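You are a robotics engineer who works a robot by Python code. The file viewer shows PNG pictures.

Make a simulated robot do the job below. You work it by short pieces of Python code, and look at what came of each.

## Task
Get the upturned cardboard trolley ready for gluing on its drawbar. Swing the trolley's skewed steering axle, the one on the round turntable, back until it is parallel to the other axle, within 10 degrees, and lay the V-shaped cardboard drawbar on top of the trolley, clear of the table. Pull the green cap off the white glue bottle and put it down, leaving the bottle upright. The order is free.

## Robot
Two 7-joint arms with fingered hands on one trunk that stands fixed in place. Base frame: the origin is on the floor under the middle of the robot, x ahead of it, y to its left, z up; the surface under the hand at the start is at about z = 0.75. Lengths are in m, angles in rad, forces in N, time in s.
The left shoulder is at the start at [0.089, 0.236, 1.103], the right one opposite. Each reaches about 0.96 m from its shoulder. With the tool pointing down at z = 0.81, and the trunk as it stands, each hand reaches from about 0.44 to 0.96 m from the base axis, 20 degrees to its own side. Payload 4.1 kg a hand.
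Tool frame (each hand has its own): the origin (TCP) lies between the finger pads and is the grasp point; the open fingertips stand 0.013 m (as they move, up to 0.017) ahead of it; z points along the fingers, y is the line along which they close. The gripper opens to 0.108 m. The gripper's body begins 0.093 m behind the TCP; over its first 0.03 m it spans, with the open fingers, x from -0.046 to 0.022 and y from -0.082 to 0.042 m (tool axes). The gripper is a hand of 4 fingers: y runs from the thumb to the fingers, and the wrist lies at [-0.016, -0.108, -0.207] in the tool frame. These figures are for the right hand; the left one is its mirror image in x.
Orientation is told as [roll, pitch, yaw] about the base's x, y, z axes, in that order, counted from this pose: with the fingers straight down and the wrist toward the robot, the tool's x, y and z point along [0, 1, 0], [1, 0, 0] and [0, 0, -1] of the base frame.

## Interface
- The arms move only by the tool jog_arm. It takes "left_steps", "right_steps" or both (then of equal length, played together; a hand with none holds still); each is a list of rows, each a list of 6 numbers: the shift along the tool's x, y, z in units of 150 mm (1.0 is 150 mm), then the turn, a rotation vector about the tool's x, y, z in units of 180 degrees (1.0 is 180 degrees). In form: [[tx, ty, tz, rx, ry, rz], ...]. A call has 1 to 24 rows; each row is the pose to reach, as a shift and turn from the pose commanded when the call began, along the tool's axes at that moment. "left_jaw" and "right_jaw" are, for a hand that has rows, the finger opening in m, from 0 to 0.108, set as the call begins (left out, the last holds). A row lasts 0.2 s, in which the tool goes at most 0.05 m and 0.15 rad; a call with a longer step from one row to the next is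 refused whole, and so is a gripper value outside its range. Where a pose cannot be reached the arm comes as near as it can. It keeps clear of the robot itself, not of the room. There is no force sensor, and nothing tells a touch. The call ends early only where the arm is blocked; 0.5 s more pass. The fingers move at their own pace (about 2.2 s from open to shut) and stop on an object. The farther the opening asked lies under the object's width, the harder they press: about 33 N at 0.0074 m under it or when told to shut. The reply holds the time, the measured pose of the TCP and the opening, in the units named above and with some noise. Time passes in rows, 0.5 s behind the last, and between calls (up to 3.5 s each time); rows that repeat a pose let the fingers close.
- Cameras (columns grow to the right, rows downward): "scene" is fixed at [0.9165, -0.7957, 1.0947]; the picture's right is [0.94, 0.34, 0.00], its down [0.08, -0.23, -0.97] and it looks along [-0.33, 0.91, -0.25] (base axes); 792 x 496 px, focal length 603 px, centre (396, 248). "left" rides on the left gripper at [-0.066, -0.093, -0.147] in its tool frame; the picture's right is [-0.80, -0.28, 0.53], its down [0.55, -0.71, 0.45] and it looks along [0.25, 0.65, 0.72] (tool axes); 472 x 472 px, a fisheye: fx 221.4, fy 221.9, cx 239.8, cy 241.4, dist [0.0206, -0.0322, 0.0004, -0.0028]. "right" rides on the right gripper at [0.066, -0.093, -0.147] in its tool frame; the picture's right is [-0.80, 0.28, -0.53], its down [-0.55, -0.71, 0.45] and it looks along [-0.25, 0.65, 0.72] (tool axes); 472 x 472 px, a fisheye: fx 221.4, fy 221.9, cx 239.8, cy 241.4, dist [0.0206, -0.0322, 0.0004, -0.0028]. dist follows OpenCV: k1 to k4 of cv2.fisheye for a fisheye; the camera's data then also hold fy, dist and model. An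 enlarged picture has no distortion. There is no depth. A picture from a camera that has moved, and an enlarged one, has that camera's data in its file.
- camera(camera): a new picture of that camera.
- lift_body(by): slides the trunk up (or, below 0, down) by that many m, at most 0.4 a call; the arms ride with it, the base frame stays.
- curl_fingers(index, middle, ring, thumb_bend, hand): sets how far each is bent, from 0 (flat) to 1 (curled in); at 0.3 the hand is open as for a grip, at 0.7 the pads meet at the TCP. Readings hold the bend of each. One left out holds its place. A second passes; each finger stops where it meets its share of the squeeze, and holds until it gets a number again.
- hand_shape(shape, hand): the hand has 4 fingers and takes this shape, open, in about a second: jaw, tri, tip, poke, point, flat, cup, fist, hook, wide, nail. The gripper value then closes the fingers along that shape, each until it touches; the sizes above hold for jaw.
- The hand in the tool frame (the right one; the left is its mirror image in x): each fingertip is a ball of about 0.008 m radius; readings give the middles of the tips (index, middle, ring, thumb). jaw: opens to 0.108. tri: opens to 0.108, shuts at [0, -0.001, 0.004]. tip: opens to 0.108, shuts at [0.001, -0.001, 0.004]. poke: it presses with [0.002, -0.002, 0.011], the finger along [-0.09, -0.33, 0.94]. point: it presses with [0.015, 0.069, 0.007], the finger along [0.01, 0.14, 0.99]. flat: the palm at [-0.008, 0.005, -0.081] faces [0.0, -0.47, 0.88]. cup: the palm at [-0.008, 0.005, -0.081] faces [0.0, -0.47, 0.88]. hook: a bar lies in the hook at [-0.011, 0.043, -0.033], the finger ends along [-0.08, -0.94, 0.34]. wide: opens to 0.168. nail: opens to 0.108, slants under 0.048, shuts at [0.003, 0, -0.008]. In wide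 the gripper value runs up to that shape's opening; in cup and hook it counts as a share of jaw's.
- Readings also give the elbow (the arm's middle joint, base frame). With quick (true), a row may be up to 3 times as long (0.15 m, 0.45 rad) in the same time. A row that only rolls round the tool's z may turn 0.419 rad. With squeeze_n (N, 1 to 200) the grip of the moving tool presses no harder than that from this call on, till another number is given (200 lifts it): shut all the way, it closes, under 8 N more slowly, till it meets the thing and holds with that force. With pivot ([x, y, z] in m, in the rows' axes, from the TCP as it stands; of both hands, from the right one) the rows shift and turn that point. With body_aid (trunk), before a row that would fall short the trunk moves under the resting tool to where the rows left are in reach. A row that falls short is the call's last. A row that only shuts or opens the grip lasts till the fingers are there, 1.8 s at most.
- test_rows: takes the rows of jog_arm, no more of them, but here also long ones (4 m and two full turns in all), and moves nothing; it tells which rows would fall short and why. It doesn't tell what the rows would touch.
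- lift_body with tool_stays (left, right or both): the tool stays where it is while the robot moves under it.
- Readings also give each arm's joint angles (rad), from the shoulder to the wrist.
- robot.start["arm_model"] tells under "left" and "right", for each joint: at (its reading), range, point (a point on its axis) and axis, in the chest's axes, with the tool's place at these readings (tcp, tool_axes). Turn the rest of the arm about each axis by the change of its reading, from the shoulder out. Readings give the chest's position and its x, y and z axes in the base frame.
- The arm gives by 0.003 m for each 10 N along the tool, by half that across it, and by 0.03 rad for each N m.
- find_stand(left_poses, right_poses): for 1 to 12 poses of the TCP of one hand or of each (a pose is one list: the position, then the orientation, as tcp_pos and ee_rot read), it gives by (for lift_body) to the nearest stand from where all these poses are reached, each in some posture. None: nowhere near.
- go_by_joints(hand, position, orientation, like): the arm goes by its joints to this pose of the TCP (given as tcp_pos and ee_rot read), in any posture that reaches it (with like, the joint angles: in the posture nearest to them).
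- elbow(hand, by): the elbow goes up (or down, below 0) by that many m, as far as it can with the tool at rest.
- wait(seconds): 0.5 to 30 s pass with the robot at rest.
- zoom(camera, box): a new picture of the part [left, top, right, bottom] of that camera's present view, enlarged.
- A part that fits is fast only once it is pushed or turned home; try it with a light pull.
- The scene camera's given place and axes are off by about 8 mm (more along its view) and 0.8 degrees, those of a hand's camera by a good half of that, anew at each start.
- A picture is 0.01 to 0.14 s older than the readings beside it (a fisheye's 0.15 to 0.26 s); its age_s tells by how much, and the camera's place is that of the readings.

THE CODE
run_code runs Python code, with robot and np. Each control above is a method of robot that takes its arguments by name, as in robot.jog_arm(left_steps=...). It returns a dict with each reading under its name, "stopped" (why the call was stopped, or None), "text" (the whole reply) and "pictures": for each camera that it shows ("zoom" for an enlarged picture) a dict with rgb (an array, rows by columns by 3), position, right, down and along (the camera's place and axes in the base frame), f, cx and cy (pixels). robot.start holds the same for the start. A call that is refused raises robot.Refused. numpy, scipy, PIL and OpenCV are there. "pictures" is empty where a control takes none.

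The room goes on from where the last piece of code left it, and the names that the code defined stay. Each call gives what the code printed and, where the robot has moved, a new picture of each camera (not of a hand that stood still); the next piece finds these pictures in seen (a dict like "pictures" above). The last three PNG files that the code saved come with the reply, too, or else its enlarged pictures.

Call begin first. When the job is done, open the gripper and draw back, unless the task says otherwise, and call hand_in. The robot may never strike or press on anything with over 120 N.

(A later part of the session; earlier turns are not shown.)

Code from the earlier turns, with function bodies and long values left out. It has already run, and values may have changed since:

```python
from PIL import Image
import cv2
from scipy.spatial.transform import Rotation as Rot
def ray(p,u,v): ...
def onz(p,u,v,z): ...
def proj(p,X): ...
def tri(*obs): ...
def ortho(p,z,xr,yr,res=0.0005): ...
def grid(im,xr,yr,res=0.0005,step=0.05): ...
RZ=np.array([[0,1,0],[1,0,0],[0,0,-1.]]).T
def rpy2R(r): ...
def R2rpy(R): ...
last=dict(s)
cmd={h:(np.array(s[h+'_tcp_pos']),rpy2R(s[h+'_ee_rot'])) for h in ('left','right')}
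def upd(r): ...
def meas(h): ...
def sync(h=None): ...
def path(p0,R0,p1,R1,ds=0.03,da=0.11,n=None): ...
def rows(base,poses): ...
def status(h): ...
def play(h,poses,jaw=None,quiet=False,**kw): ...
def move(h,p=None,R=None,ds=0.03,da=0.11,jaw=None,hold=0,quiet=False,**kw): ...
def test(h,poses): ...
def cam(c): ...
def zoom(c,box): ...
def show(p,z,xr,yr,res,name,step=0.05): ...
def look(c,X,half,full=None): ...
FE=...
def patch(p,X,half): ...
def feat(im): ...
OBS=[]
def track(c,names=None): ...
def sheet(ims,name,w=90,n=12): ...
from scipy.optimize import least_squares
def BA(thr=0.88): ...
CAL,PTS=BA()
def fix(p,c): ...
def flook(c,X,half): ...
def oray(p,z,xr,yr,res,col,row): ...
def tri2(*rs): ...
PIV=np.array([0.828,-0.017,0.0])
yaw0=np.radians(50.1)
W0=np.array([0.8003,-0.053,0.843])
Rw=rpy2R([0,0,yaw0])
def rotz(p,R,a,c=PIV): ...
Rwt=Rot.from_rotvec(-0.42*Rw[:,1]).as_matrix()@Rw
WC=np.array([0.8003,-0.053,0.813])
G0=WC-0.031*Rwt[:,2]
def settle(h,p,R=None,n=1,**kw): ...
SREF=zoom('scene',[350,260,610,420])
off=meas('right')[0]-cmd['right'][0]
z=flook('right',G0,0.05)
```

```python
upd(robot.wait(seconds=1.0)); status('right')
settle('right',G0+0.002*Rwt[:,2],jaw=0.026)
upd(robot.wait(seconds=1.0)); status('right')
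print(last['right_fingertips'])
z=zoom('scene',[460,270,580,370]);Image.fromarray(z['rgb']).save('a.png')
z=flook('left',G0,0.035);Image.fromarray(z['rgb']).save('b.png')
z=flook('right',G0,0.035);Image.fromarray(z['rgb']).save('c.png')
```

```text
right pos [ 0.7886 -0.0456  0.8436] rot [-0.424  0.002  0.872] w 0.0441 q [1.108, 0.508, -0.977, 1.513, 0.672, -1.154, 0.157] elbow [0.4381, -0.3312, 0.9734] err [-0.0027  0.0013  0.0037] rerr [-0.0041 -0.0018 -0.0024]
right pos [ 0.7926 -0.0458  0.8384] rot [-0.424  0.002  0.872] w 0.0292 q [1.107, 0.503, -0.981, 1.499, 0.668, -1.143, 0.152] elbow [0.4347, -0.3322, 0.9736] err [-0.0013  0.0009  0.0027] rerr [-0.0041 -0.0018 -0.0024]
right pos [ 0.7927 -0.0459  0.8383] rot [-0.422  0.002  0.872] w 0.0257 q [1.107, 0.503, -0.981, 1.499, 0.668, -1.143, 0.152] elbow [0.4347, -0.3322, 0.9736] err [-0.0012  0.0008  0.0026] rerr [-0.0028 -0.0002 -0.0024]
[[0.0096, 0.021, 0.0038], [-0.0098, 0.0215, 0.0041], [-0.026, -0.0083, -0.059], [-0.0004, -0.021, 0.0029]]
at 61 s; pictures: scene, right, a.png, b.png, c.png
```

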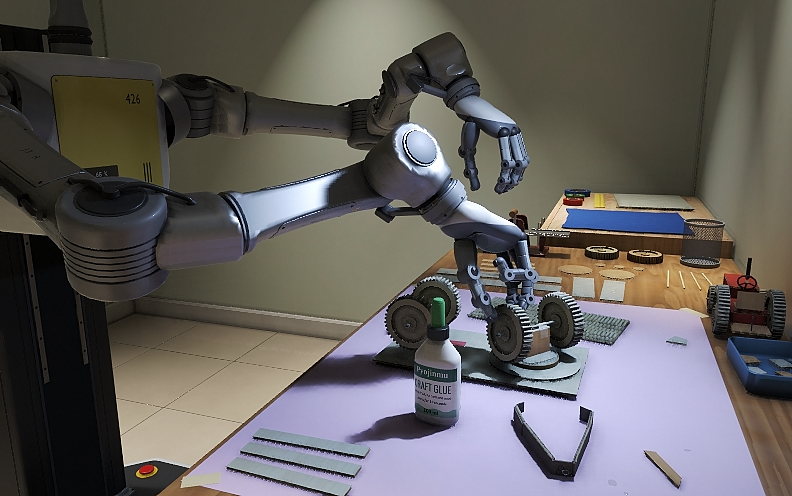

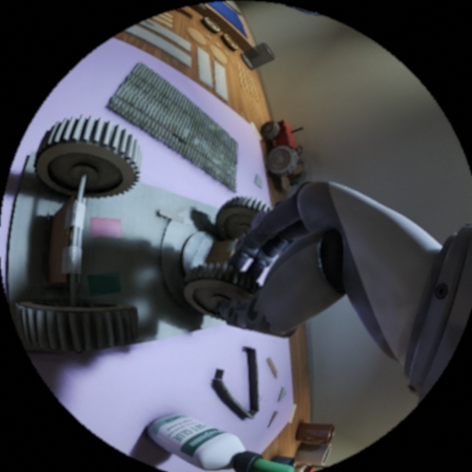

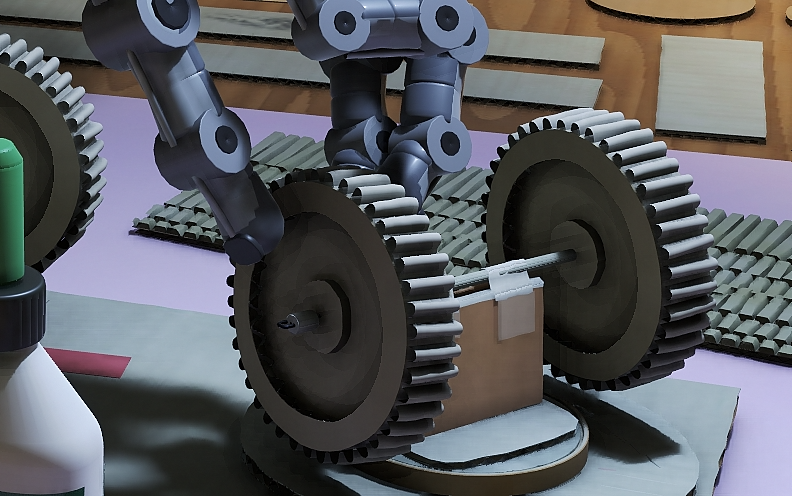

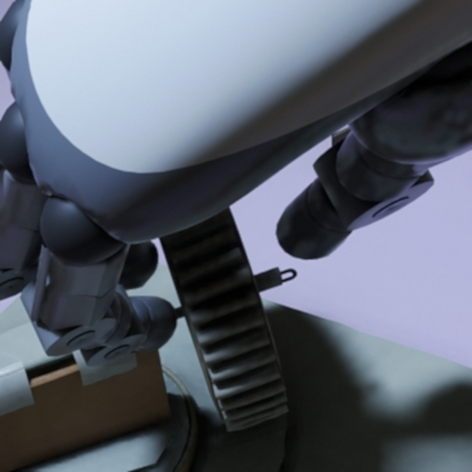

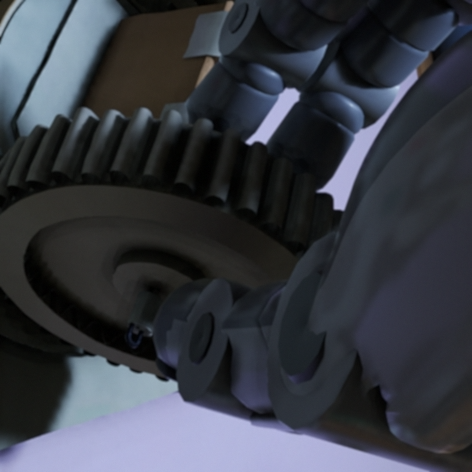

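```python
move('right',cmd['right'][0]+0.002*Rwt[:,1],hold=1)
move('right',jaw=0.0,hold=8,squeeze_n=6)
print(last['right_fingertips'])
def boardshift():
    z=zoom('scene',[350,260,610,420])
    a=cv2.cvtColor(SREF['rgb'],cv2.COLOR_RGB2GRAY).astype(np.float32); b=cv2.cvtColor(z['rgb'],cv2.COLOR_RGB2GRAY).astype(np.float32)
    out=[]
    for (u,v,h) in [(688,420,22),(727,275,14),(176,202,22),(266,190,40)]:
        T=a[v-h:v+h,u-h:u+h]; m=30; I=b[max(v-h-m,0):v+h+m,u-h-m:u+h+m]
        r=cv2.matchTemplate(I,T,cv2.TM_CCOEFF_NORMED);_,sc,_,(j,i)=cv2.minMaxLoc(r); out.append((j-m,i-m,round(sc,2)))
    print('px shifts (0.4 mm/px) corner, far corner, fixed hub, bottle:',out); return z
boardshift()
GC=(cmd['right'][0].copy(),cmd['right'][1].copy())
play('right',[rotz(*GC,np.radians(a)) for a in (1.5,3,5,7,9,10,10)])
z=boardshift();Image.fromarray(z['rgb']).save('a.png')
z=flook('left',(0.76,-0.01,0.8),0.13);show(z,0.813,(0.6,0.92),(-0.12,0.11),0.0004,'b.png')
```

```text
right pos [ 0.7942 -0.0439  0.8373] rot [-0.422  0.002  0.872] w 0.0257 q [1.108, 0.497, -0.981, 1.489, 0.67, -1.14, 0.148] elbow [0.4364, -0.3283, 0.9735] err [-0.001   0.0013  0.0016] rerr [-0.0028 -0.0002 -0.0024]
right pos [ 0.7942 -0.0438  0.8372] rot [-0.422  0.002  0.872] w 0.0153 q [1.108, 0.497, -0.981, 1.489, 0.668, -1.14, 0.15] elbow [0.4383, -0.3279, 0.9709] err [-0.001   0.0014  0.0015] rerr [-0.0028 -0.0002 -0.0024]
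[[0.0099, 0.0164, 0.0035], [-0.0095, 0.016, 0.0043], [-0.027, -0.0051, -0.0705], [0.0007, -0.0142, 0.0036]]
px shifts (0.4 mm/px) corner, far corner, fixed hub, bottle: [(0, 0, 0.99), (0, 2, 0.85), (0, 0, 0.91), (0, 0, 0.99)]
right pos [ 0.7988 -0.0504  0.8382] rot [-0.423  0.001  1.048] w 0.0141 q [1.115, 0.543, -0.976, 1.48, 0.824, -1.038, -0.07] elbow [0.4358, -0.3439, 0.9792] err [-0.0018  0.0001  0.0025] rerr [-0.0024 -0.0021 -0.0009]
px shifts (0.4 mm/px) corner, far corner, fixed hub, bottle: [(0, -1, 0.99), (-1, -2, 0.88), (0, 0, 0.77), (0, 0, 0.96)]
at 66 s; pictures: scene, right, a.png, b.png
```

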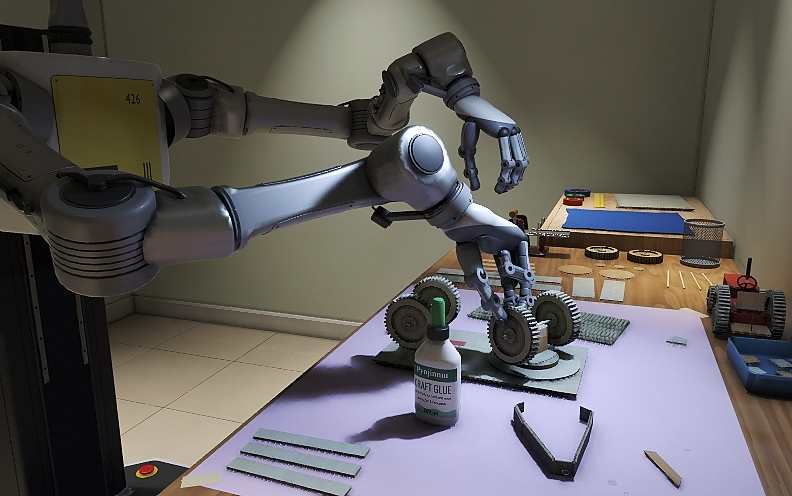

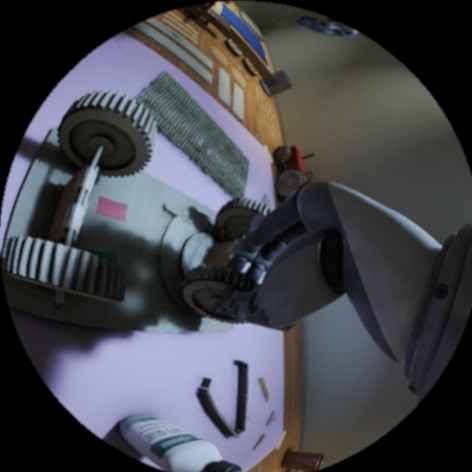

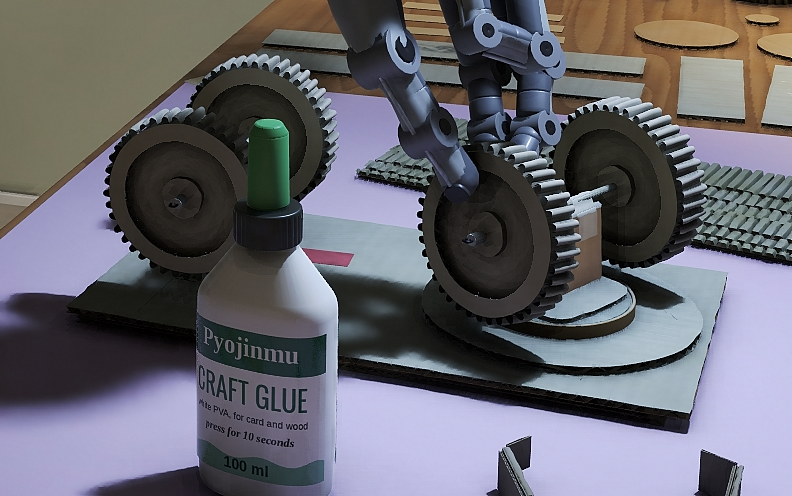

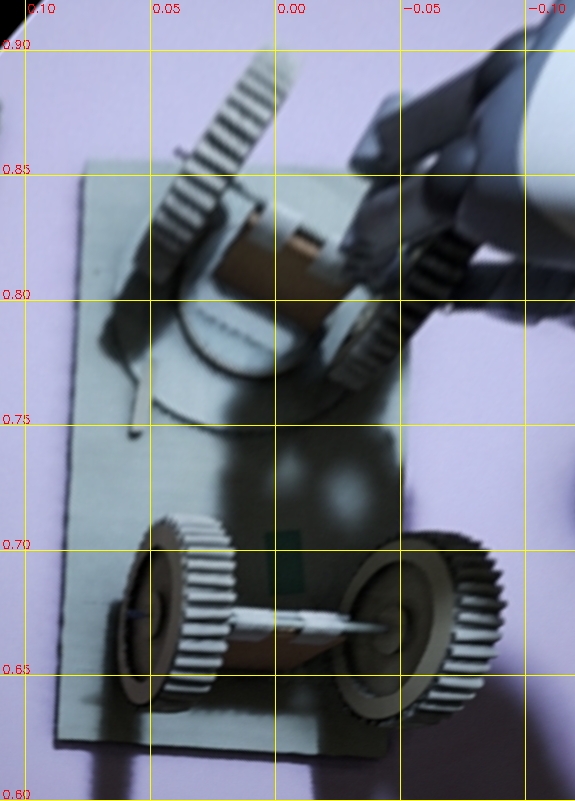

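```python
play('right',[rotz(*GC,np.radians(a)) for a in (12,14,16,18,20,22,24,24)])
boardshift()
play('right',[rotz(*GC,np.radians(a)) for a in (26,28,30,32,34,35.3,36.3,36.3,36.3)])
z=boardshift();Image.fromarray(z['rgb']).save('a.png')
z=flook('left',(0.76,-0.01,0.8),0.13);show(z,0.813,(0.6,0.92),(-0.12,0.11),0.0004,'b.png')
```

```text
right pos [ 0.8087 -0.0536  0.8379] rot [-0.423  0.     1.298] w 0.014 q [1.148, 0.578, -0.963, 1.408, 1.11, -0.949, -0.456] elbow [0.438, -0.3545, 0.9977] err [-0.0008  0.0025  0.0022] rerr [-0.0008 -0.0029  0.0047]
px shifts (0.4 mm/px) corner, far corner, fixed hub, bottle: [(2, -2, 0.98), (0, -3, 0.82), (1, 0, 0.74), (0, 0, 0.97)]
right pos [ 0.8173 -0.0573  0.8392] rot [-0.421 -0.001  1.506] w 0.014 q [1.182, 0.565, -0.925, 1.285, 1.372, -0.965, -0.841] elbow [0.4451, -0.3444, 1.0101] err [-0.0009  0.0019  0.0035] rerr [ 0.0009 -0.0011 -0.002 ]
px shifts (0.4 mm/px) corner, far corner, fixed hub, bottle: [(2, -4, 0.98), (-2, -3, 0.84), (1, -1, 0.59), (0, 0, 0.85)]
at 69 s; pictures: scene, right, a.png, b.png
```

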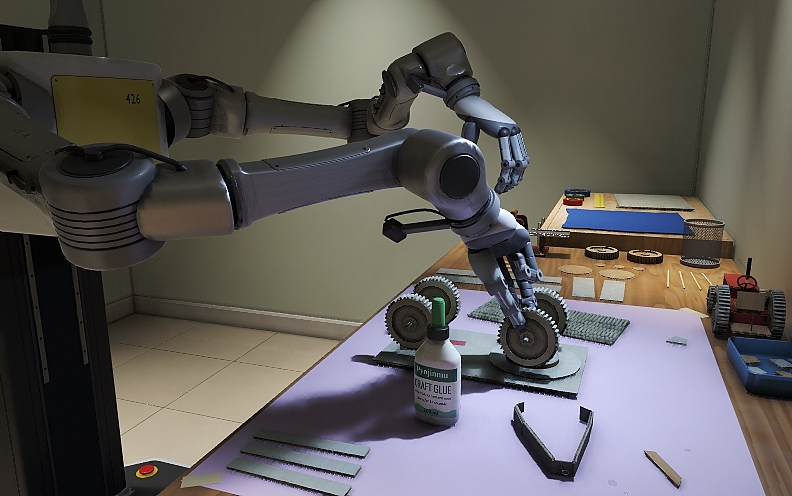

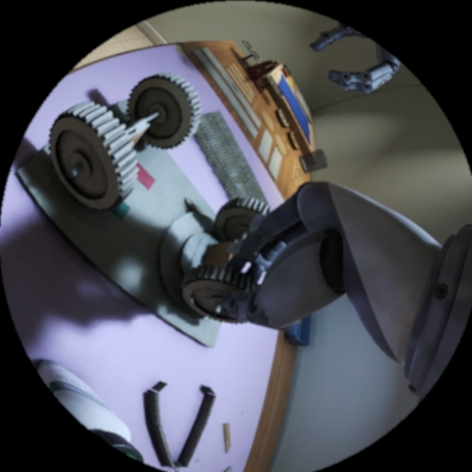

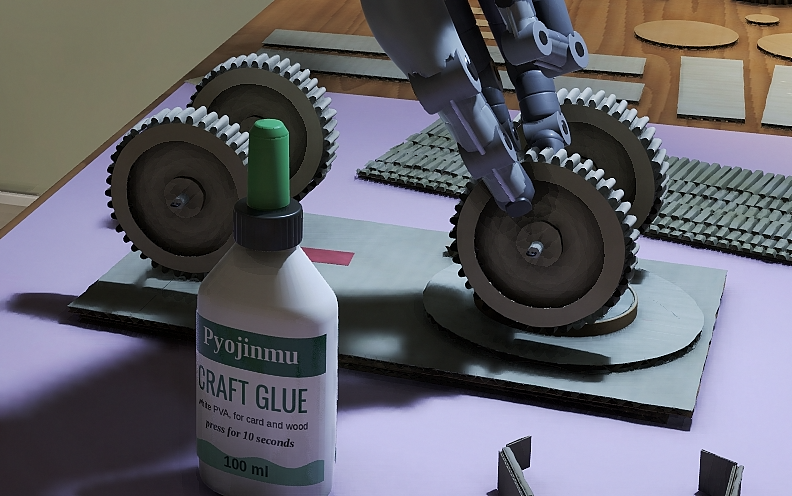

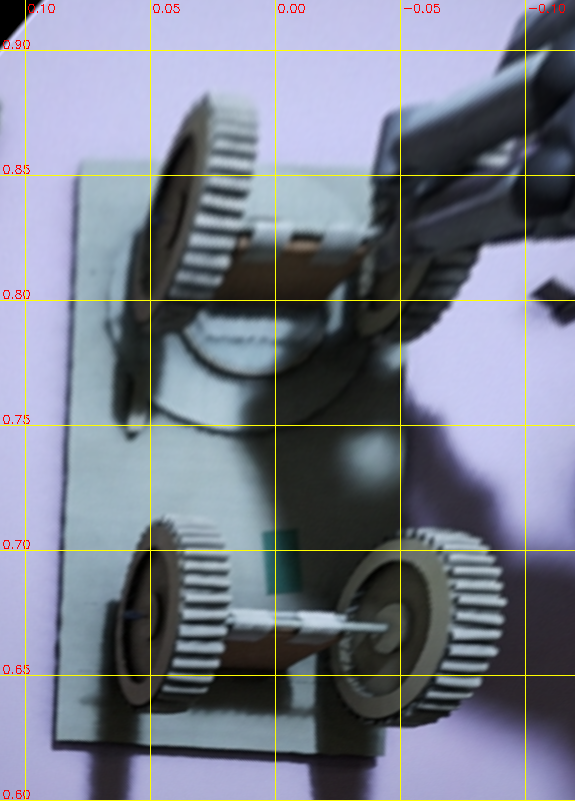

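```python
move('right',jaw=0.042,hold=5)
p,R=cmd['right']
move('right',p-0.05*R[:,2],ds=0.012,quiet=True)
move('right',cmd['right'][0]+[0,0,0.09],ds=0.025,quiet=True)
move('right',[0.80,-0.30,0.98],rpy2R([0,0,0.2]))
move('left',[0.845,0.055,0.96],rpy2R([-0.15,0.2,0.2]),hold=3)
A3=flook('left',(0.76,-0.01,0.8),0.14);show(A3,0.813,(0.6,0.92),(-0.12,0.11),0.0003,'a.png')
A4=flook('left',(0.83,-0.015,0.81),0.07);show(A4,0.813,(0.76,0.90),(-0.10,0.08),0.00025,'b.png',0.02)
A5=flook('left',(0.67,-0.005,0.81),0.07);show(A5,0.813,(0.60,0.74),(-0.10,0.08),0.00025,'c.png',0.02)
print(A3['position'])
```

```text
right pos [ 0.8172 -0.0574  0.8391] rot [-0.421 -0.001  1.506] w 0.0402 q [1.182, 0.565, -0.925, 1.285, 1.372, -0.965, -0.84] elbow [0.4451, -0.3444, 1.0101] err [-0.001   0.0018  0.0034] rerr [ 0.0009 -0.0011 -0.002 ]
right pos [ 0.7992 -0.3004  0.9823] rot [ 0.003 -0.003  0.204] w 0.0402 q [1.211, 0.969, -0.817, 1.482, 1.147, -1.279, 0.51] elbow [0.3921, -0.4692, 1.0841] err [-0.0008 -0.0004  0.0023] rerr [ 0.0035 -0.0023  0.004 ]
left pos [0.8442 0.0541 0.9605] rot [-0.148  0.202  0.205] w 0.0342 q [1.478, 0.403, -0.942, 0.962, 1.025, -1.443, 1.051] elbow [0.4766, 0.2508, 1.1] err [-0.0008 -0.0009  0.0005] rerr [0.0015 0.0024 0.0046]
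[ 0.7967 -0.0004  1.1331]
at 80 s; pictures: scene, right, left, a.png, b.png, c.png
```

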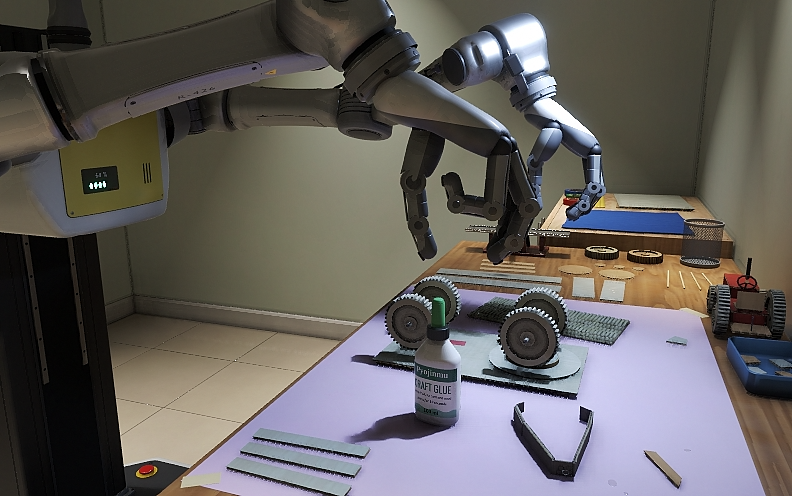

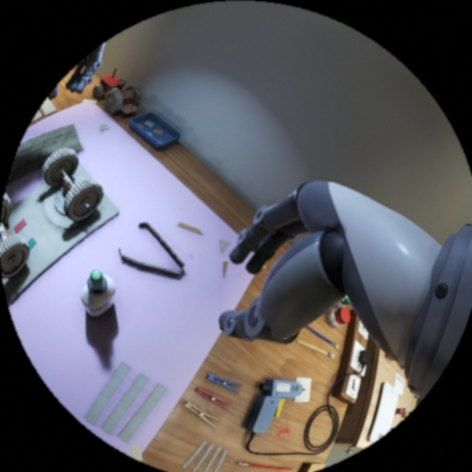

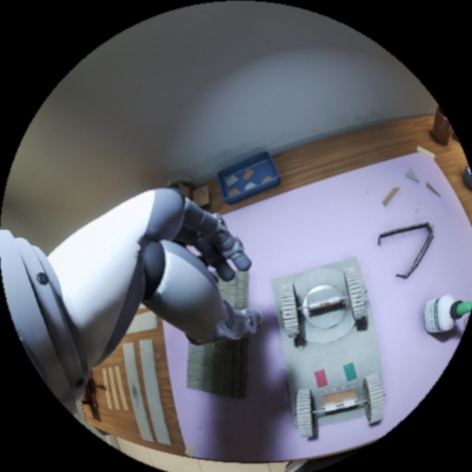

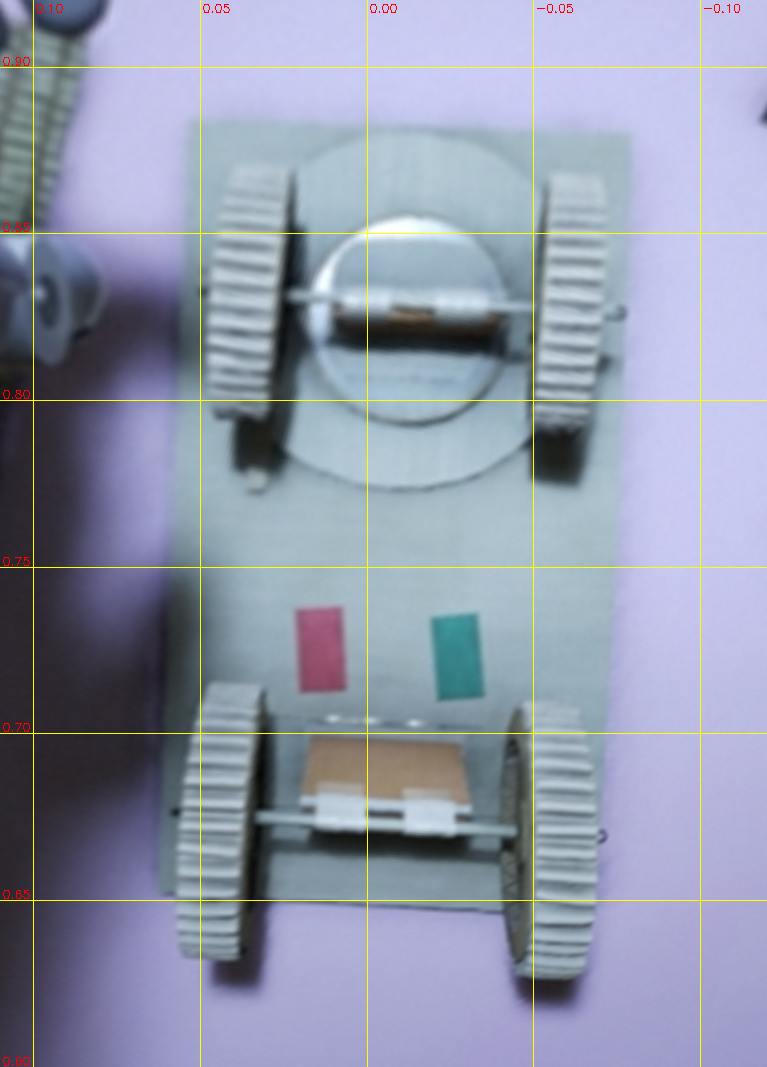

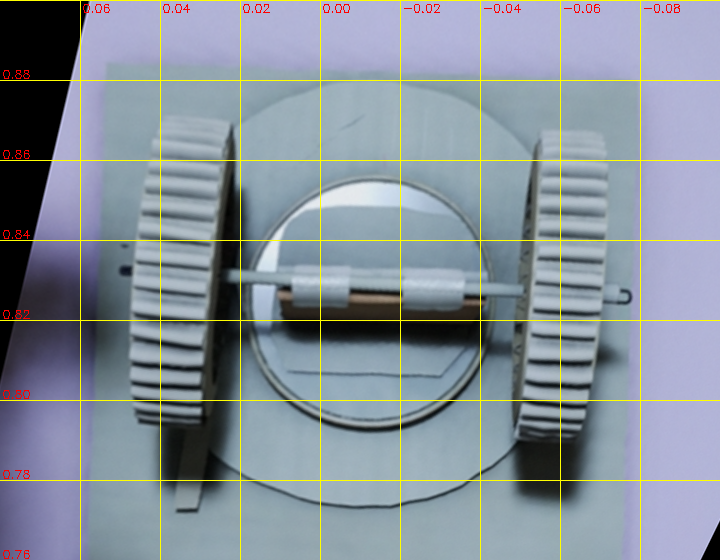

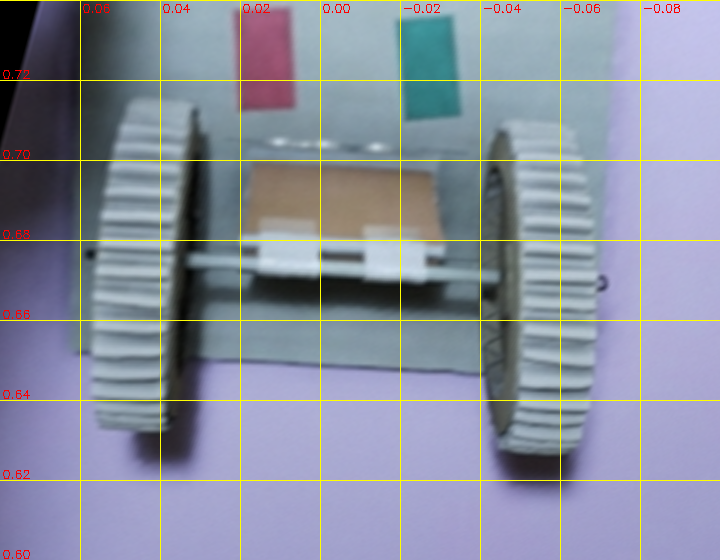

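```python
move('right',[0.86,-0.27,0.93],rpy2R([0.05,0.1,0.1]),hold=3)
D1=flook('right',(0.87,-0.205,0.76),0.07); D2=flook('left',(0.87,-0.205,0.76),0.07)
gd=(0.772,(0.80,0.93),(-0.29,-0.12),0.0002)
show(D1,*gd,'a.png',0.02);show(D2,*gd,'b.png',0.02)
print(D1['position'],D2['position'])
```

```text
right pos [ 0.8602 -0.2688  0.9313] rot [0.05  0.101 0.105] w 0.0402 q [1.316, 0.723, -0.892, 1.052, 1.14, -1.262, 0.457] elbow [0.4451, -0.3844, 1.0803] err [0.0002 0.0012 0.0013] rerr [-0.0001  0.001   0.005 ]
[ 0.7782 -0.2168  1.0898] [0.7968 0.     1.1331]
at 82 s; pictures: scene, right, a.png, b.png
```

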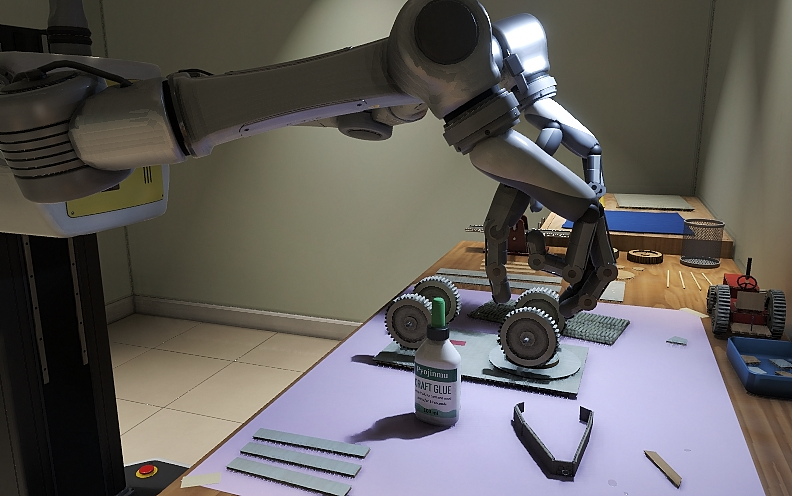

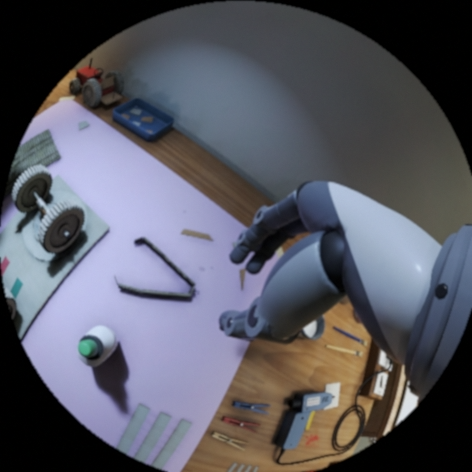

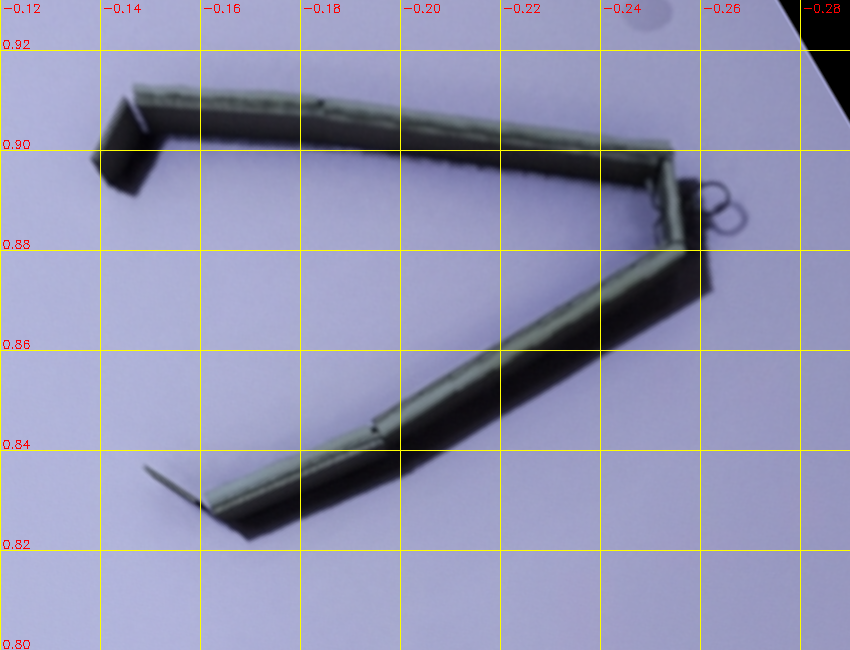

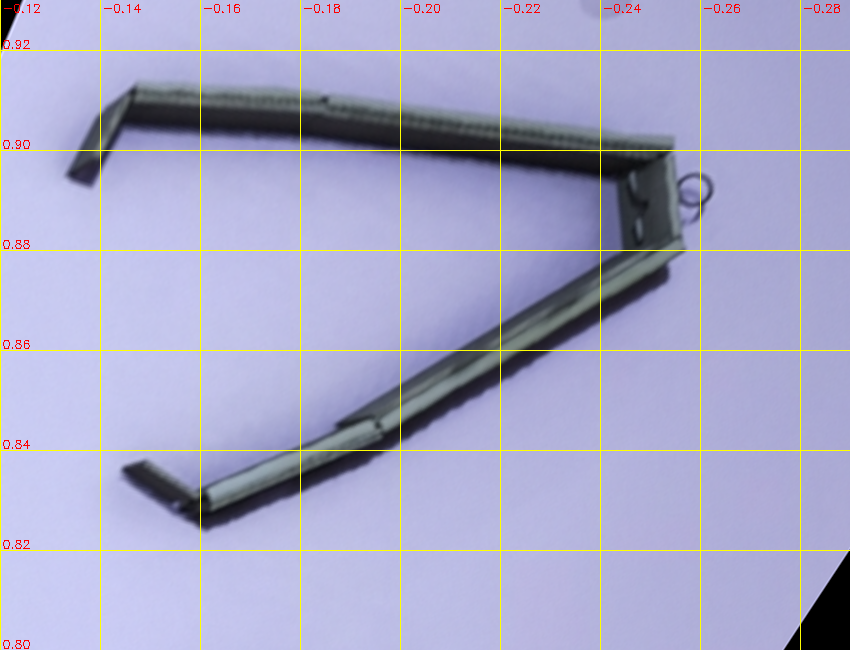

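```python
APX=np.array([0.891,-0.2557,0.0]); yv=np.radians(10.5); AX=np.array([-np.sin(yv),np.cos(yv),0])
Rv=Rot.from_euler('z',yv).as_matrix()@Rot.from_euler('x',0.17).as_matrix()@RZ
PB=APX+0.009*AX+[0,0,0.7635]
PV=PB-Rv@np.array([0.001,0,0.004])
print(PV,R2rpy(Rv))
upd(robot.hand_shape(shape='tip',hand='right'))
test('right',path(*cmd['right'],PV+[0,0,0.03],Rv,n=6)+[(PV,Rv)])
move('right',PV+[0,0,0.03],Rv,ds=0.02,jaw=0.048,hold=3)
print(last['right_fingertips'])
move('left',[0.82,0.10,0.93],rpy2R([-0.25,0.0,-0.6]),hold=1)
z=zoom('scene',[490,370,630,490]);Image.fromarray(z['rgb']).save('a.png')
z=flook('right',PB+[0,0,0.01],0.04);Image.fromarray(z['rgb']).save('b.png')
z=flook('left',PB+[0,0,0.01],0.05);Image.fromarray(z['rgb']).save('c.png')
```

```text
[ 0.8897 -0.2485  0.7673] [0.17   0.     0.1833]
every row is in reach
right fingertips at the last pose, as now bent (base frame): [[0.948, -0.234, 0.767], [0.888, -0.265, 0.816], [0.887, -0.284, 0.824], [0.83, -0.264, 0.766]]
right pos [ 0.8879 -0.2466  0.8001] rot [0.172 0.    0.187] w 0.0478 q [1.178, 0.579, -0.864, 0.82, 1.194, -0.922, 0.241] elbow [0.4461, -0.352, 1.0122] err [-0.0018  0.0019  0.0028] rerr [0.002  0.0004 0.0037]
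[[-0.0001, 0.032, 0.0044], [-0.0101, -0.0039, -0.0508], [-0.0274, -0.0082, -0.0603], [-0.0032, -0.0321, 0.0035]]
left pos [0.8195 0.0996 0.9304] rot [-0.248 -0.001 -0.598] w 0.0342 q [1.265, 0.59, -0.747, 1.164, 1.353, -1.211, 0.168] elbow [0.4499, 0.3443, 1.0491] err [-0.0005 -0.0004  0.0004] rerr [ 0.0011 -0.002   0.002 ]
at 89 s; pictures: scene, right, left, a.png, b.png, c.png
```

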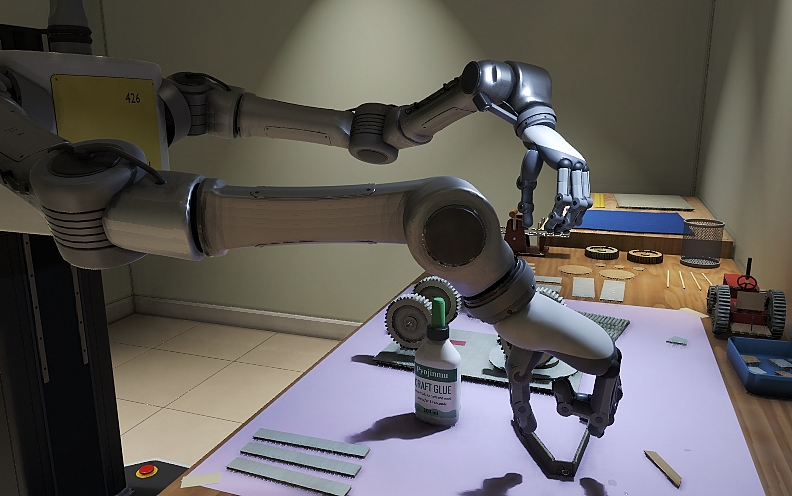

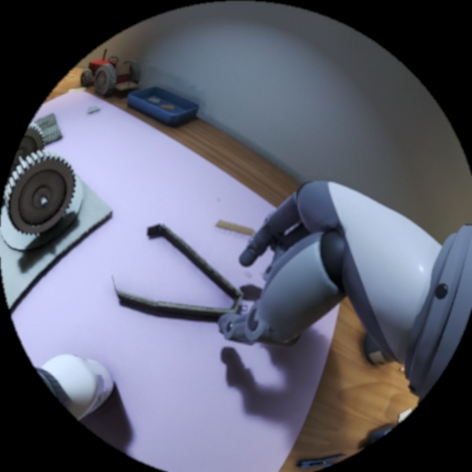

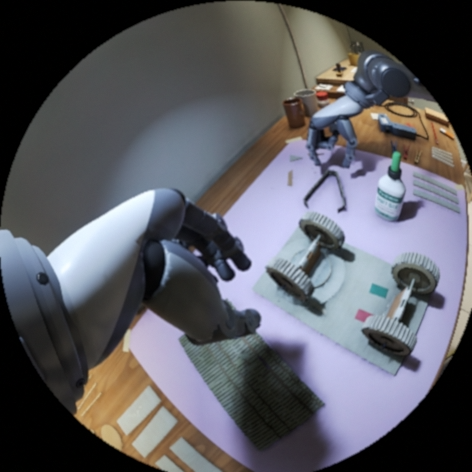

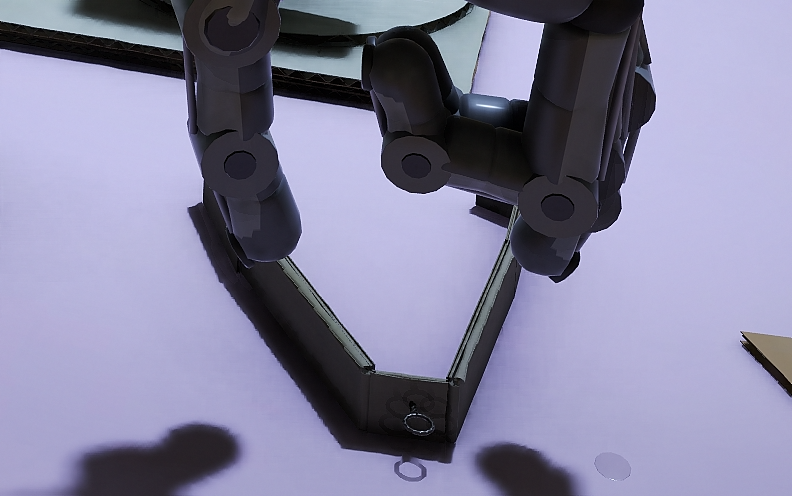

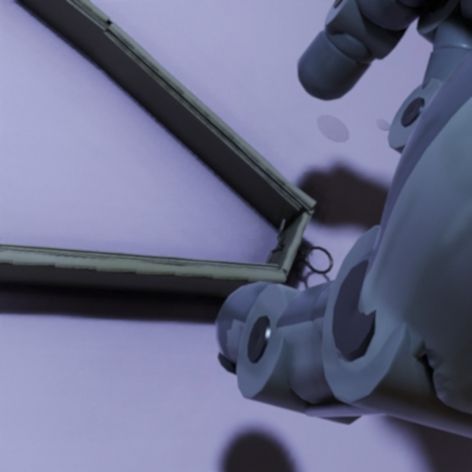

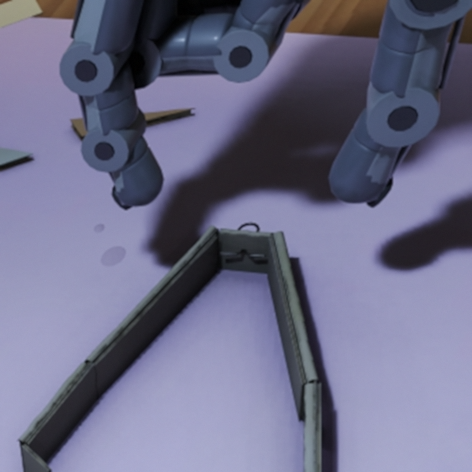

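```python
def tips(h):
    p,R=meas(h); return [p+R@np.array(t) for t in last[h+'_fingertips']]
def overlay(p,pts,balls=(),name='a.png',scale=1.5):
    im=cv2.resize(p['rgb'],None,fx=scale,fy=scale,interpolation=cv2.INTER_CUBIC)
    for X in pts:
        u=(proj(p,X)+0.5)*scale-0.5; cv2.drawMarker(im,(int(u[0]),int(u[1])),(255,0,0),cv2.MARKER_CROSS,10,1)
    for X in balls:
        d=np.array(X)-p['position']; d/=np.linalg.norm(d); a=np.cross(d,[0,0,1.]);a/=np.linalg.norm(a);b=np.cross(d,a)
        c=np.array([(proj(p,X+0.008*(a*np.cos(t)+b*np.sin(t)))+0.5)*scale-0.5 for t in np.linspace(0,6.283,40)])
        cv2.polylines(im,[np.round(c).astype(np.int32)],True,(0,255,0),1)
    Image.fromarray(im).save(name)
VP=[(0.9022,-0.2545,0.772),(0.880,-0.257,0.772),(0.9115,-0.185,0.772),(0.8415,-0.1965,0.772)]
T=tips('right'); print(T)
overlay(flook('right',PB+[0,0,0.015],0.035),VP,[T[0],T[3]],'a.png')
overlay(flook('left',PB+[0,0,0.015],0.04),VP,[T[0],T[3]],'b.png')
```

```text
[array([ 0.9192, -0.2395,  0.7958]), array([ 0.8875, -0.2651,  0.8485]), array([ 0.8868, -0.2843,  0.8549]), array([ 0.8568, -0.2546,  0.7962])]
at 89 s; pictures: a.png, b.png
```

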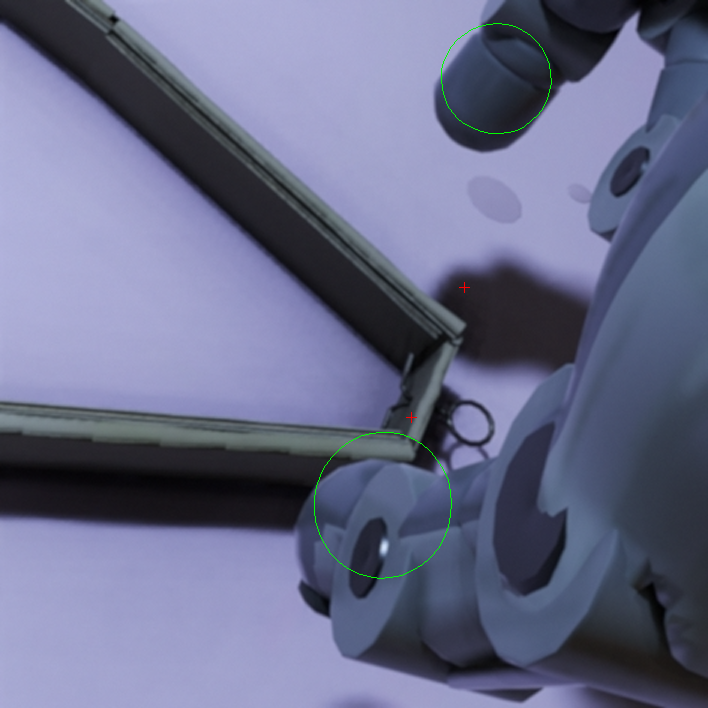

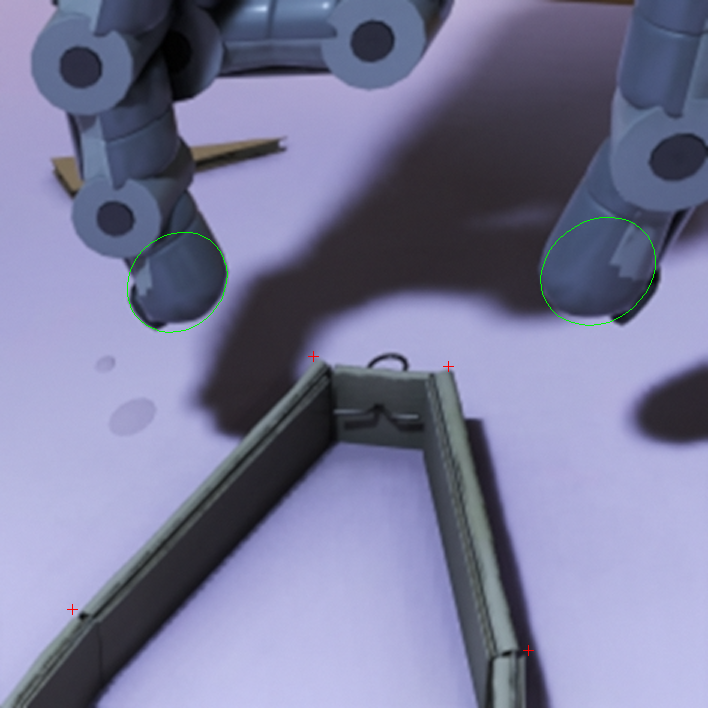

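```python
TIPOBS=[]
def addtip(c,p,X,u,v,scale=1.5):
    "p: fixed picture, X: world point by the readings, (u,v) as seen in the overlay"
    o,d=ray(p,(u+0.5)/scale-0.5,(v+0.5)/scale-0.5)
    Rf=np.array([p['right'],p['down'],p['along']]).T
    R=Rf@Rot.from_rotvec(CAL[c][3:]).as_matrix().T; pos=p['position']-R@CAL[c][:3]
    TIPOBS.append(dict(c=c,Xc=R.T@(np.array(X)-pos),dc=Rf.T@d))
pr=flook('right',PB+[0,0,0.015],0.035); T=tips('right')
overlay(pr,VP,[T[0],T[3]],'a.png')
addtip('right',pr,T[0],488,98); addtip('right',pr,T[3],366,530)
# own fingertips of the left hand
TL=tips('left'); pl=flook('left',(TL[0]+TL[3])/2,0.035); TL=tips('left')
overlay(pl,[],TL,'b.png')
def BA(thr=0.88):
    ob=[o for o in OBS if o['sc']>thr and o['k']!='bc2']
    cs=['left','right']; ob=[o for o in ob if o['c'] in cs]
    ks=sorted({o['k'] for o in ob})
    vs=sorted({(o['c'],o['t']) for o in ob})
    def f(x):
        r=[]
        for o in ob:
            c=x[6*cs.index(o['c']):][:6]; X=x[12+3*ks.index(o['k']):][:3]
            v=x[12+3*len(ks)+6*vs.index((o['c'],o['t'])):][:6]
            R=o['R']@Rot.from_rotvec(c[3:]+v[3:]).as_matrix(); p=o['pos']+o['R']@(c[:3]+v[:3])
            d=R.T@(X-p); n=np.linalg.norm(d)
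            r+=list((d/n-o['dc'])*n/0.0005)
        for o in TIPOBS:
            c=x[6*cs.index(o['c']):][:6]
            d=Rot.from_rotvec(c[3:]).as_matrix().T@(o['Xc']-c[:3]); n=np.linalg.norm(d)
            r+=list((d/n-o['dc'])*n/0.0007)
        for i in range(2): r+=list(x[6*i:6*i+3]/0.004)+list(x[6*i+3:6*i+6]/0.007)
        for i in range(len(vs)):
            v=x[12+3*len(ks)+6*i:][:6]; r+=list(v[:3]/0.0007)+list(v[3:]/0.003)
        return np.array(r)
    x0=np.r_[np.zeros(12),np.concatenate([FE[k][0] for k in ks]),np.zeros(6*len(vs))]
    so=least_squares(f,x0,x_scale=0.001)
    C=np.sqrt(np.diag(np.linalg.inv(so.jac.T@so.jac)))
    print('rms',np.sqrt(np.mean(so.fun**2)),len(ob))
    for i,c in enumerate(cs): print(c,so.x[6*i:6*i+6],C[6*i:6*i+6])
    for i,k in enumerate(ks): print(k,so.x[12+3*i:][:3],C[12+3*i:][:3])
    return {c:so.x[6*i:6*i+6] for i,c in enumerate(cs)},{k:so.x[12+3*i:][:3] for i,k in enumerate(ks)}
CAL2,PTS2=BA()
```

```text
rms 0.3347609948913218 57
left [-0.0021 -0.0051 -0.0007 -0.0064 -0.0041 -0.0051] [0.0013 0.0017 0.0018 0.0038 0.003  0.0031]
right [ 0.0004 -0.0041 -0.0001 -0.0047  0.0024  0.0034] [0.0009 0.0009 0.0017 0.0034 0.0039 0.0034]
bc1 [ 0.8938 -0.0961  0.7599] [0.0015 0.0011 0.0026]
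red [0.7133 0.0158 0.7595] [0.0012 0.0012 0.0027]
scrap [ 0.9861 -0.2155  0.7548] [0.0018 0.0013 0.0026]
sfar [ 0.7038 -0.3226  0.755 ] [0.0011 0.0012 0.0024]
snear [ 0.5728 -0.3236  0.7552] [0.0011 0.0014 0.0027]
stain [ 0.9374 -0.2542  0.7534] [0.0016 0.0012 0.0025]
teal [ 0.71   -0.0323  0.761 ] [0.0012 0.0011 0.0032]
tri1 [ 1.0154 -0.2904  0.7562] [0.002  0.0015 0.0028]
tri2 [ 0.9702 -0.3221  0.7562] [0.0018 0.0015 0.0027]
at 89 s; pictures: a.png, b.png
```

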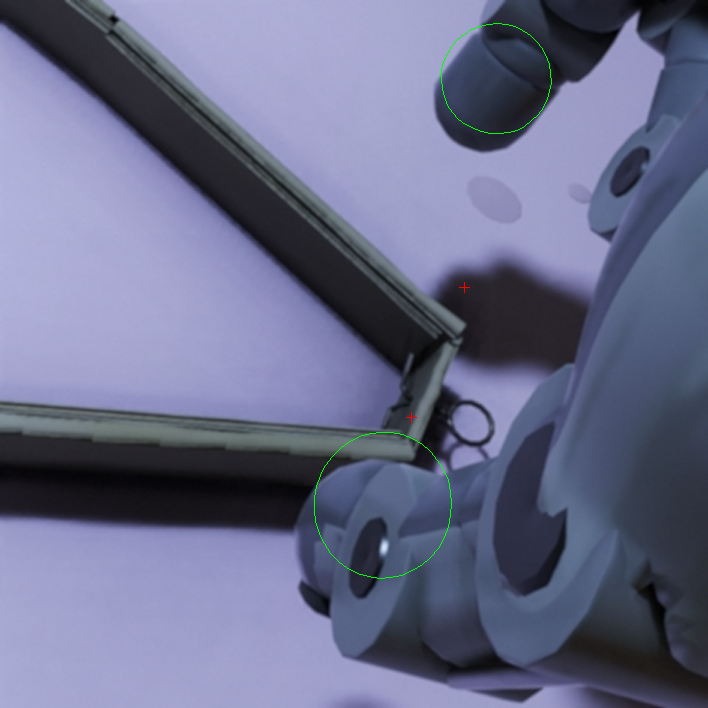

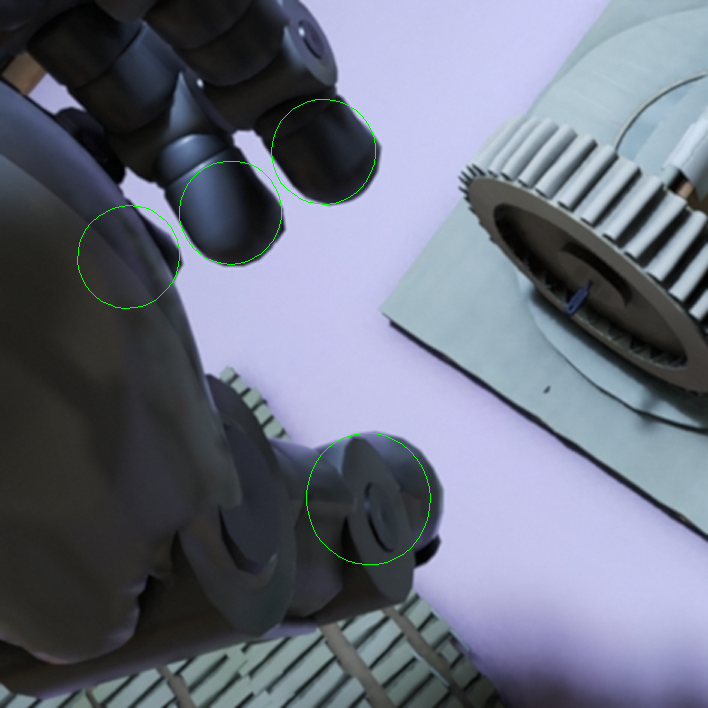

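```python
addtip('left',pl,TL[0],327,153); addtip('left',pl,TL[1],233,214); addtip('left',pl,TL[3],379,499)
CAL,PTS=BA()
pr=flook('right',PB+[0,0,0.015],0.035); pl=flook('left',PB+[0,0,0.015],0.04); T=tips('right')
overlay(pr,VP,[T[0],T[3]],'a.png'); overlay(pl,VP,[T[0],T[3]],'b.png')
def px(u,v,s=1.5): return (u+0.5)/s-0.5,(v+0.5)/s-0.5
print(tri((pr,*px(465,326)),(pl,*px(320,359))))
print(tri((pr,*px(414,457)),(pl,*px(450,372))))
print(tri((pr,*px(112,22)),(pl,*px(84,614))))
```

```text
rms 0.3407986700218868 57
left [-0.0019 -0.0043 -0.0002 -0.0058 -0.0035 -0.0057] [0.0007 0.0009 0.0015 0.0037 0.003  0.0026]
right [ 0.0004 -0.004   0.0002 -0.005   0.0021  0.003 ] [0.0009 0.0009 0.0013 0.0033 0.0038 0.0032]
bc1 [ 0.8936 -0.0961  0.7594] [0.0014 0.0008 0.0025]
red [0.7131 0.0158 0.7588] [0.001  0.0008 0.0026]
scrap [ 0.9858 -0.2155  0.7544] [0.0017 0.0011 0.0025]
sfar [ 0.7037 -0.3226  0.7548] [0.0011 0.0011 0.0023]
snear [ 0.5727 -0.3237  0.7551] [0.001  0.0013 0.0026]
stain [ 0.9372 -0.2542  0.753 ] [0.0015 0.0011 0.0024]
teal [ 0.7098 -0.0324  0.7602] [0.001  0.0008 0.003 ]
tri1 [ 1.0151 -0.2904  0.7558] [0.002  0.0013 0.0027]
tri2 [ 0.9699 -0.3221  0.7559] [0.0017 0.0014 0.0026]
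(array([ 0.9027, -0.2578,  0.7694]), [0.001, 0.001])
(array([ 0.8811, -0.2606,  0.7685]), [0.001, 0.001])
(array([ 0.91  , -0.1867,  0.7699]), [0.0014, 0.0014])
at 89 s; pictures: a.png, b.png
```

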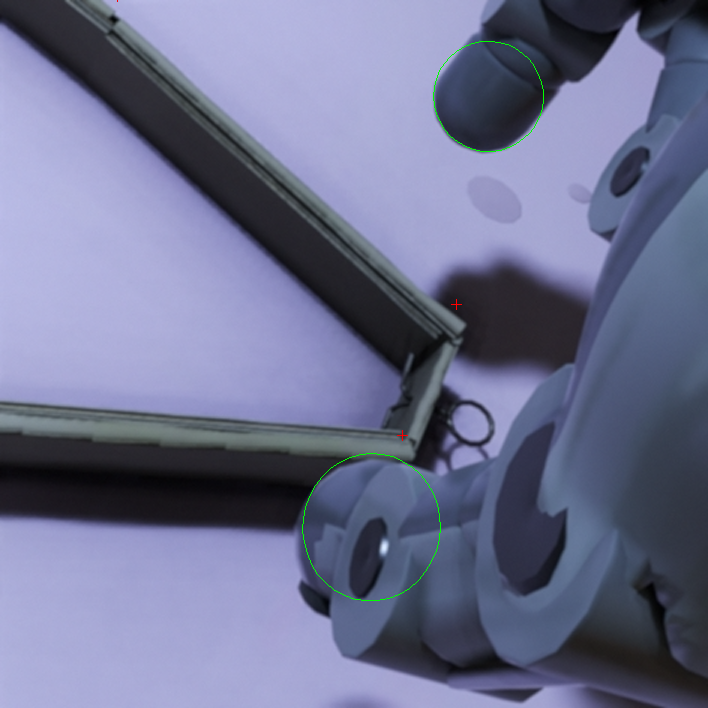

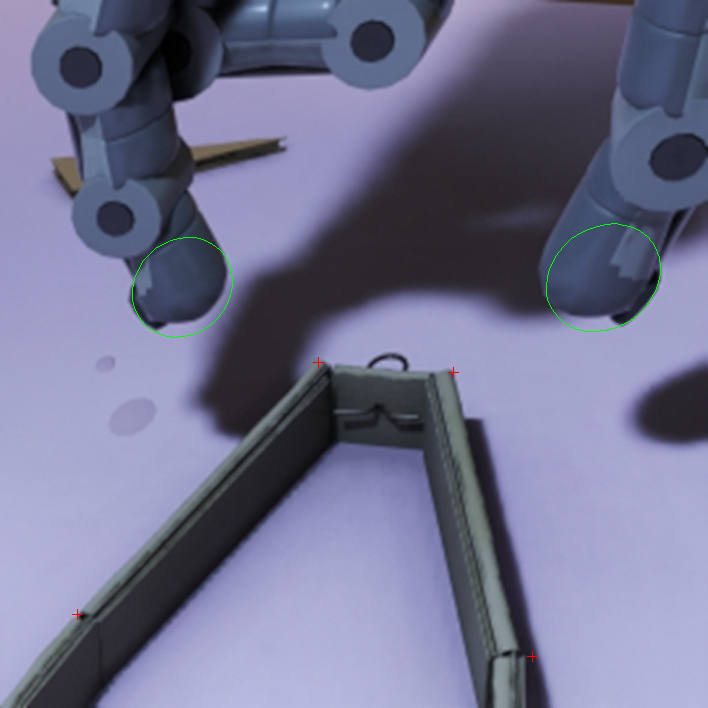

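```python
off=meas('right')[0]-cmd['right'][0]
PV2=PV+np.array([0.0,-0.0005,-0.0005])
move('right',PV2-off+[0,0,0.003],Rv,ds=0.008,jaw=0.042,hold=3)
settle('right',PV2)
T=tips('right');print(T[0],T[3])
z=zoom('scene',[515,425,615,490]);Image.fromarray(z['rgb']).save('a.png')
z=flook('right',PB,0.03);Image.fromarray(z['rgb']).save('b.png')
z=flook('left',PB,0.035);Image.fromarray(z['rgb']).save('c.png')
```

```text
right pos [ 0.8903 -0.2492  0.7686] rot [0.172 0.    0.187] w 0.0427 q [1.171, 0.529, -0.859, 0.71, 1.215, -0.871, 0.162] elbow [0.4461, -0.3328, 1.0021] err [-0.0011  0.0022  0.0018] rerr [0.002  0.0004 0.0037]
right pos [ 0.8902 -0.2504  0.7676] rot [0.171 0.    0.185] w 0.0427 q [1.164, 0.534, -0.86, 0.726, 1.208, -0.871, 0.173] elbow [0.4465, -0.3352, 0.9989] err [-0.0006  0.0008  0.0026] rerr [0.001  0.0002 0.0017]
[ 0.9187 -0.2443  0.7632] [ 0.8624 -0.2567  0.7645]
at 91 s; pictures: scene, right, a.png, b.png, c.png
```

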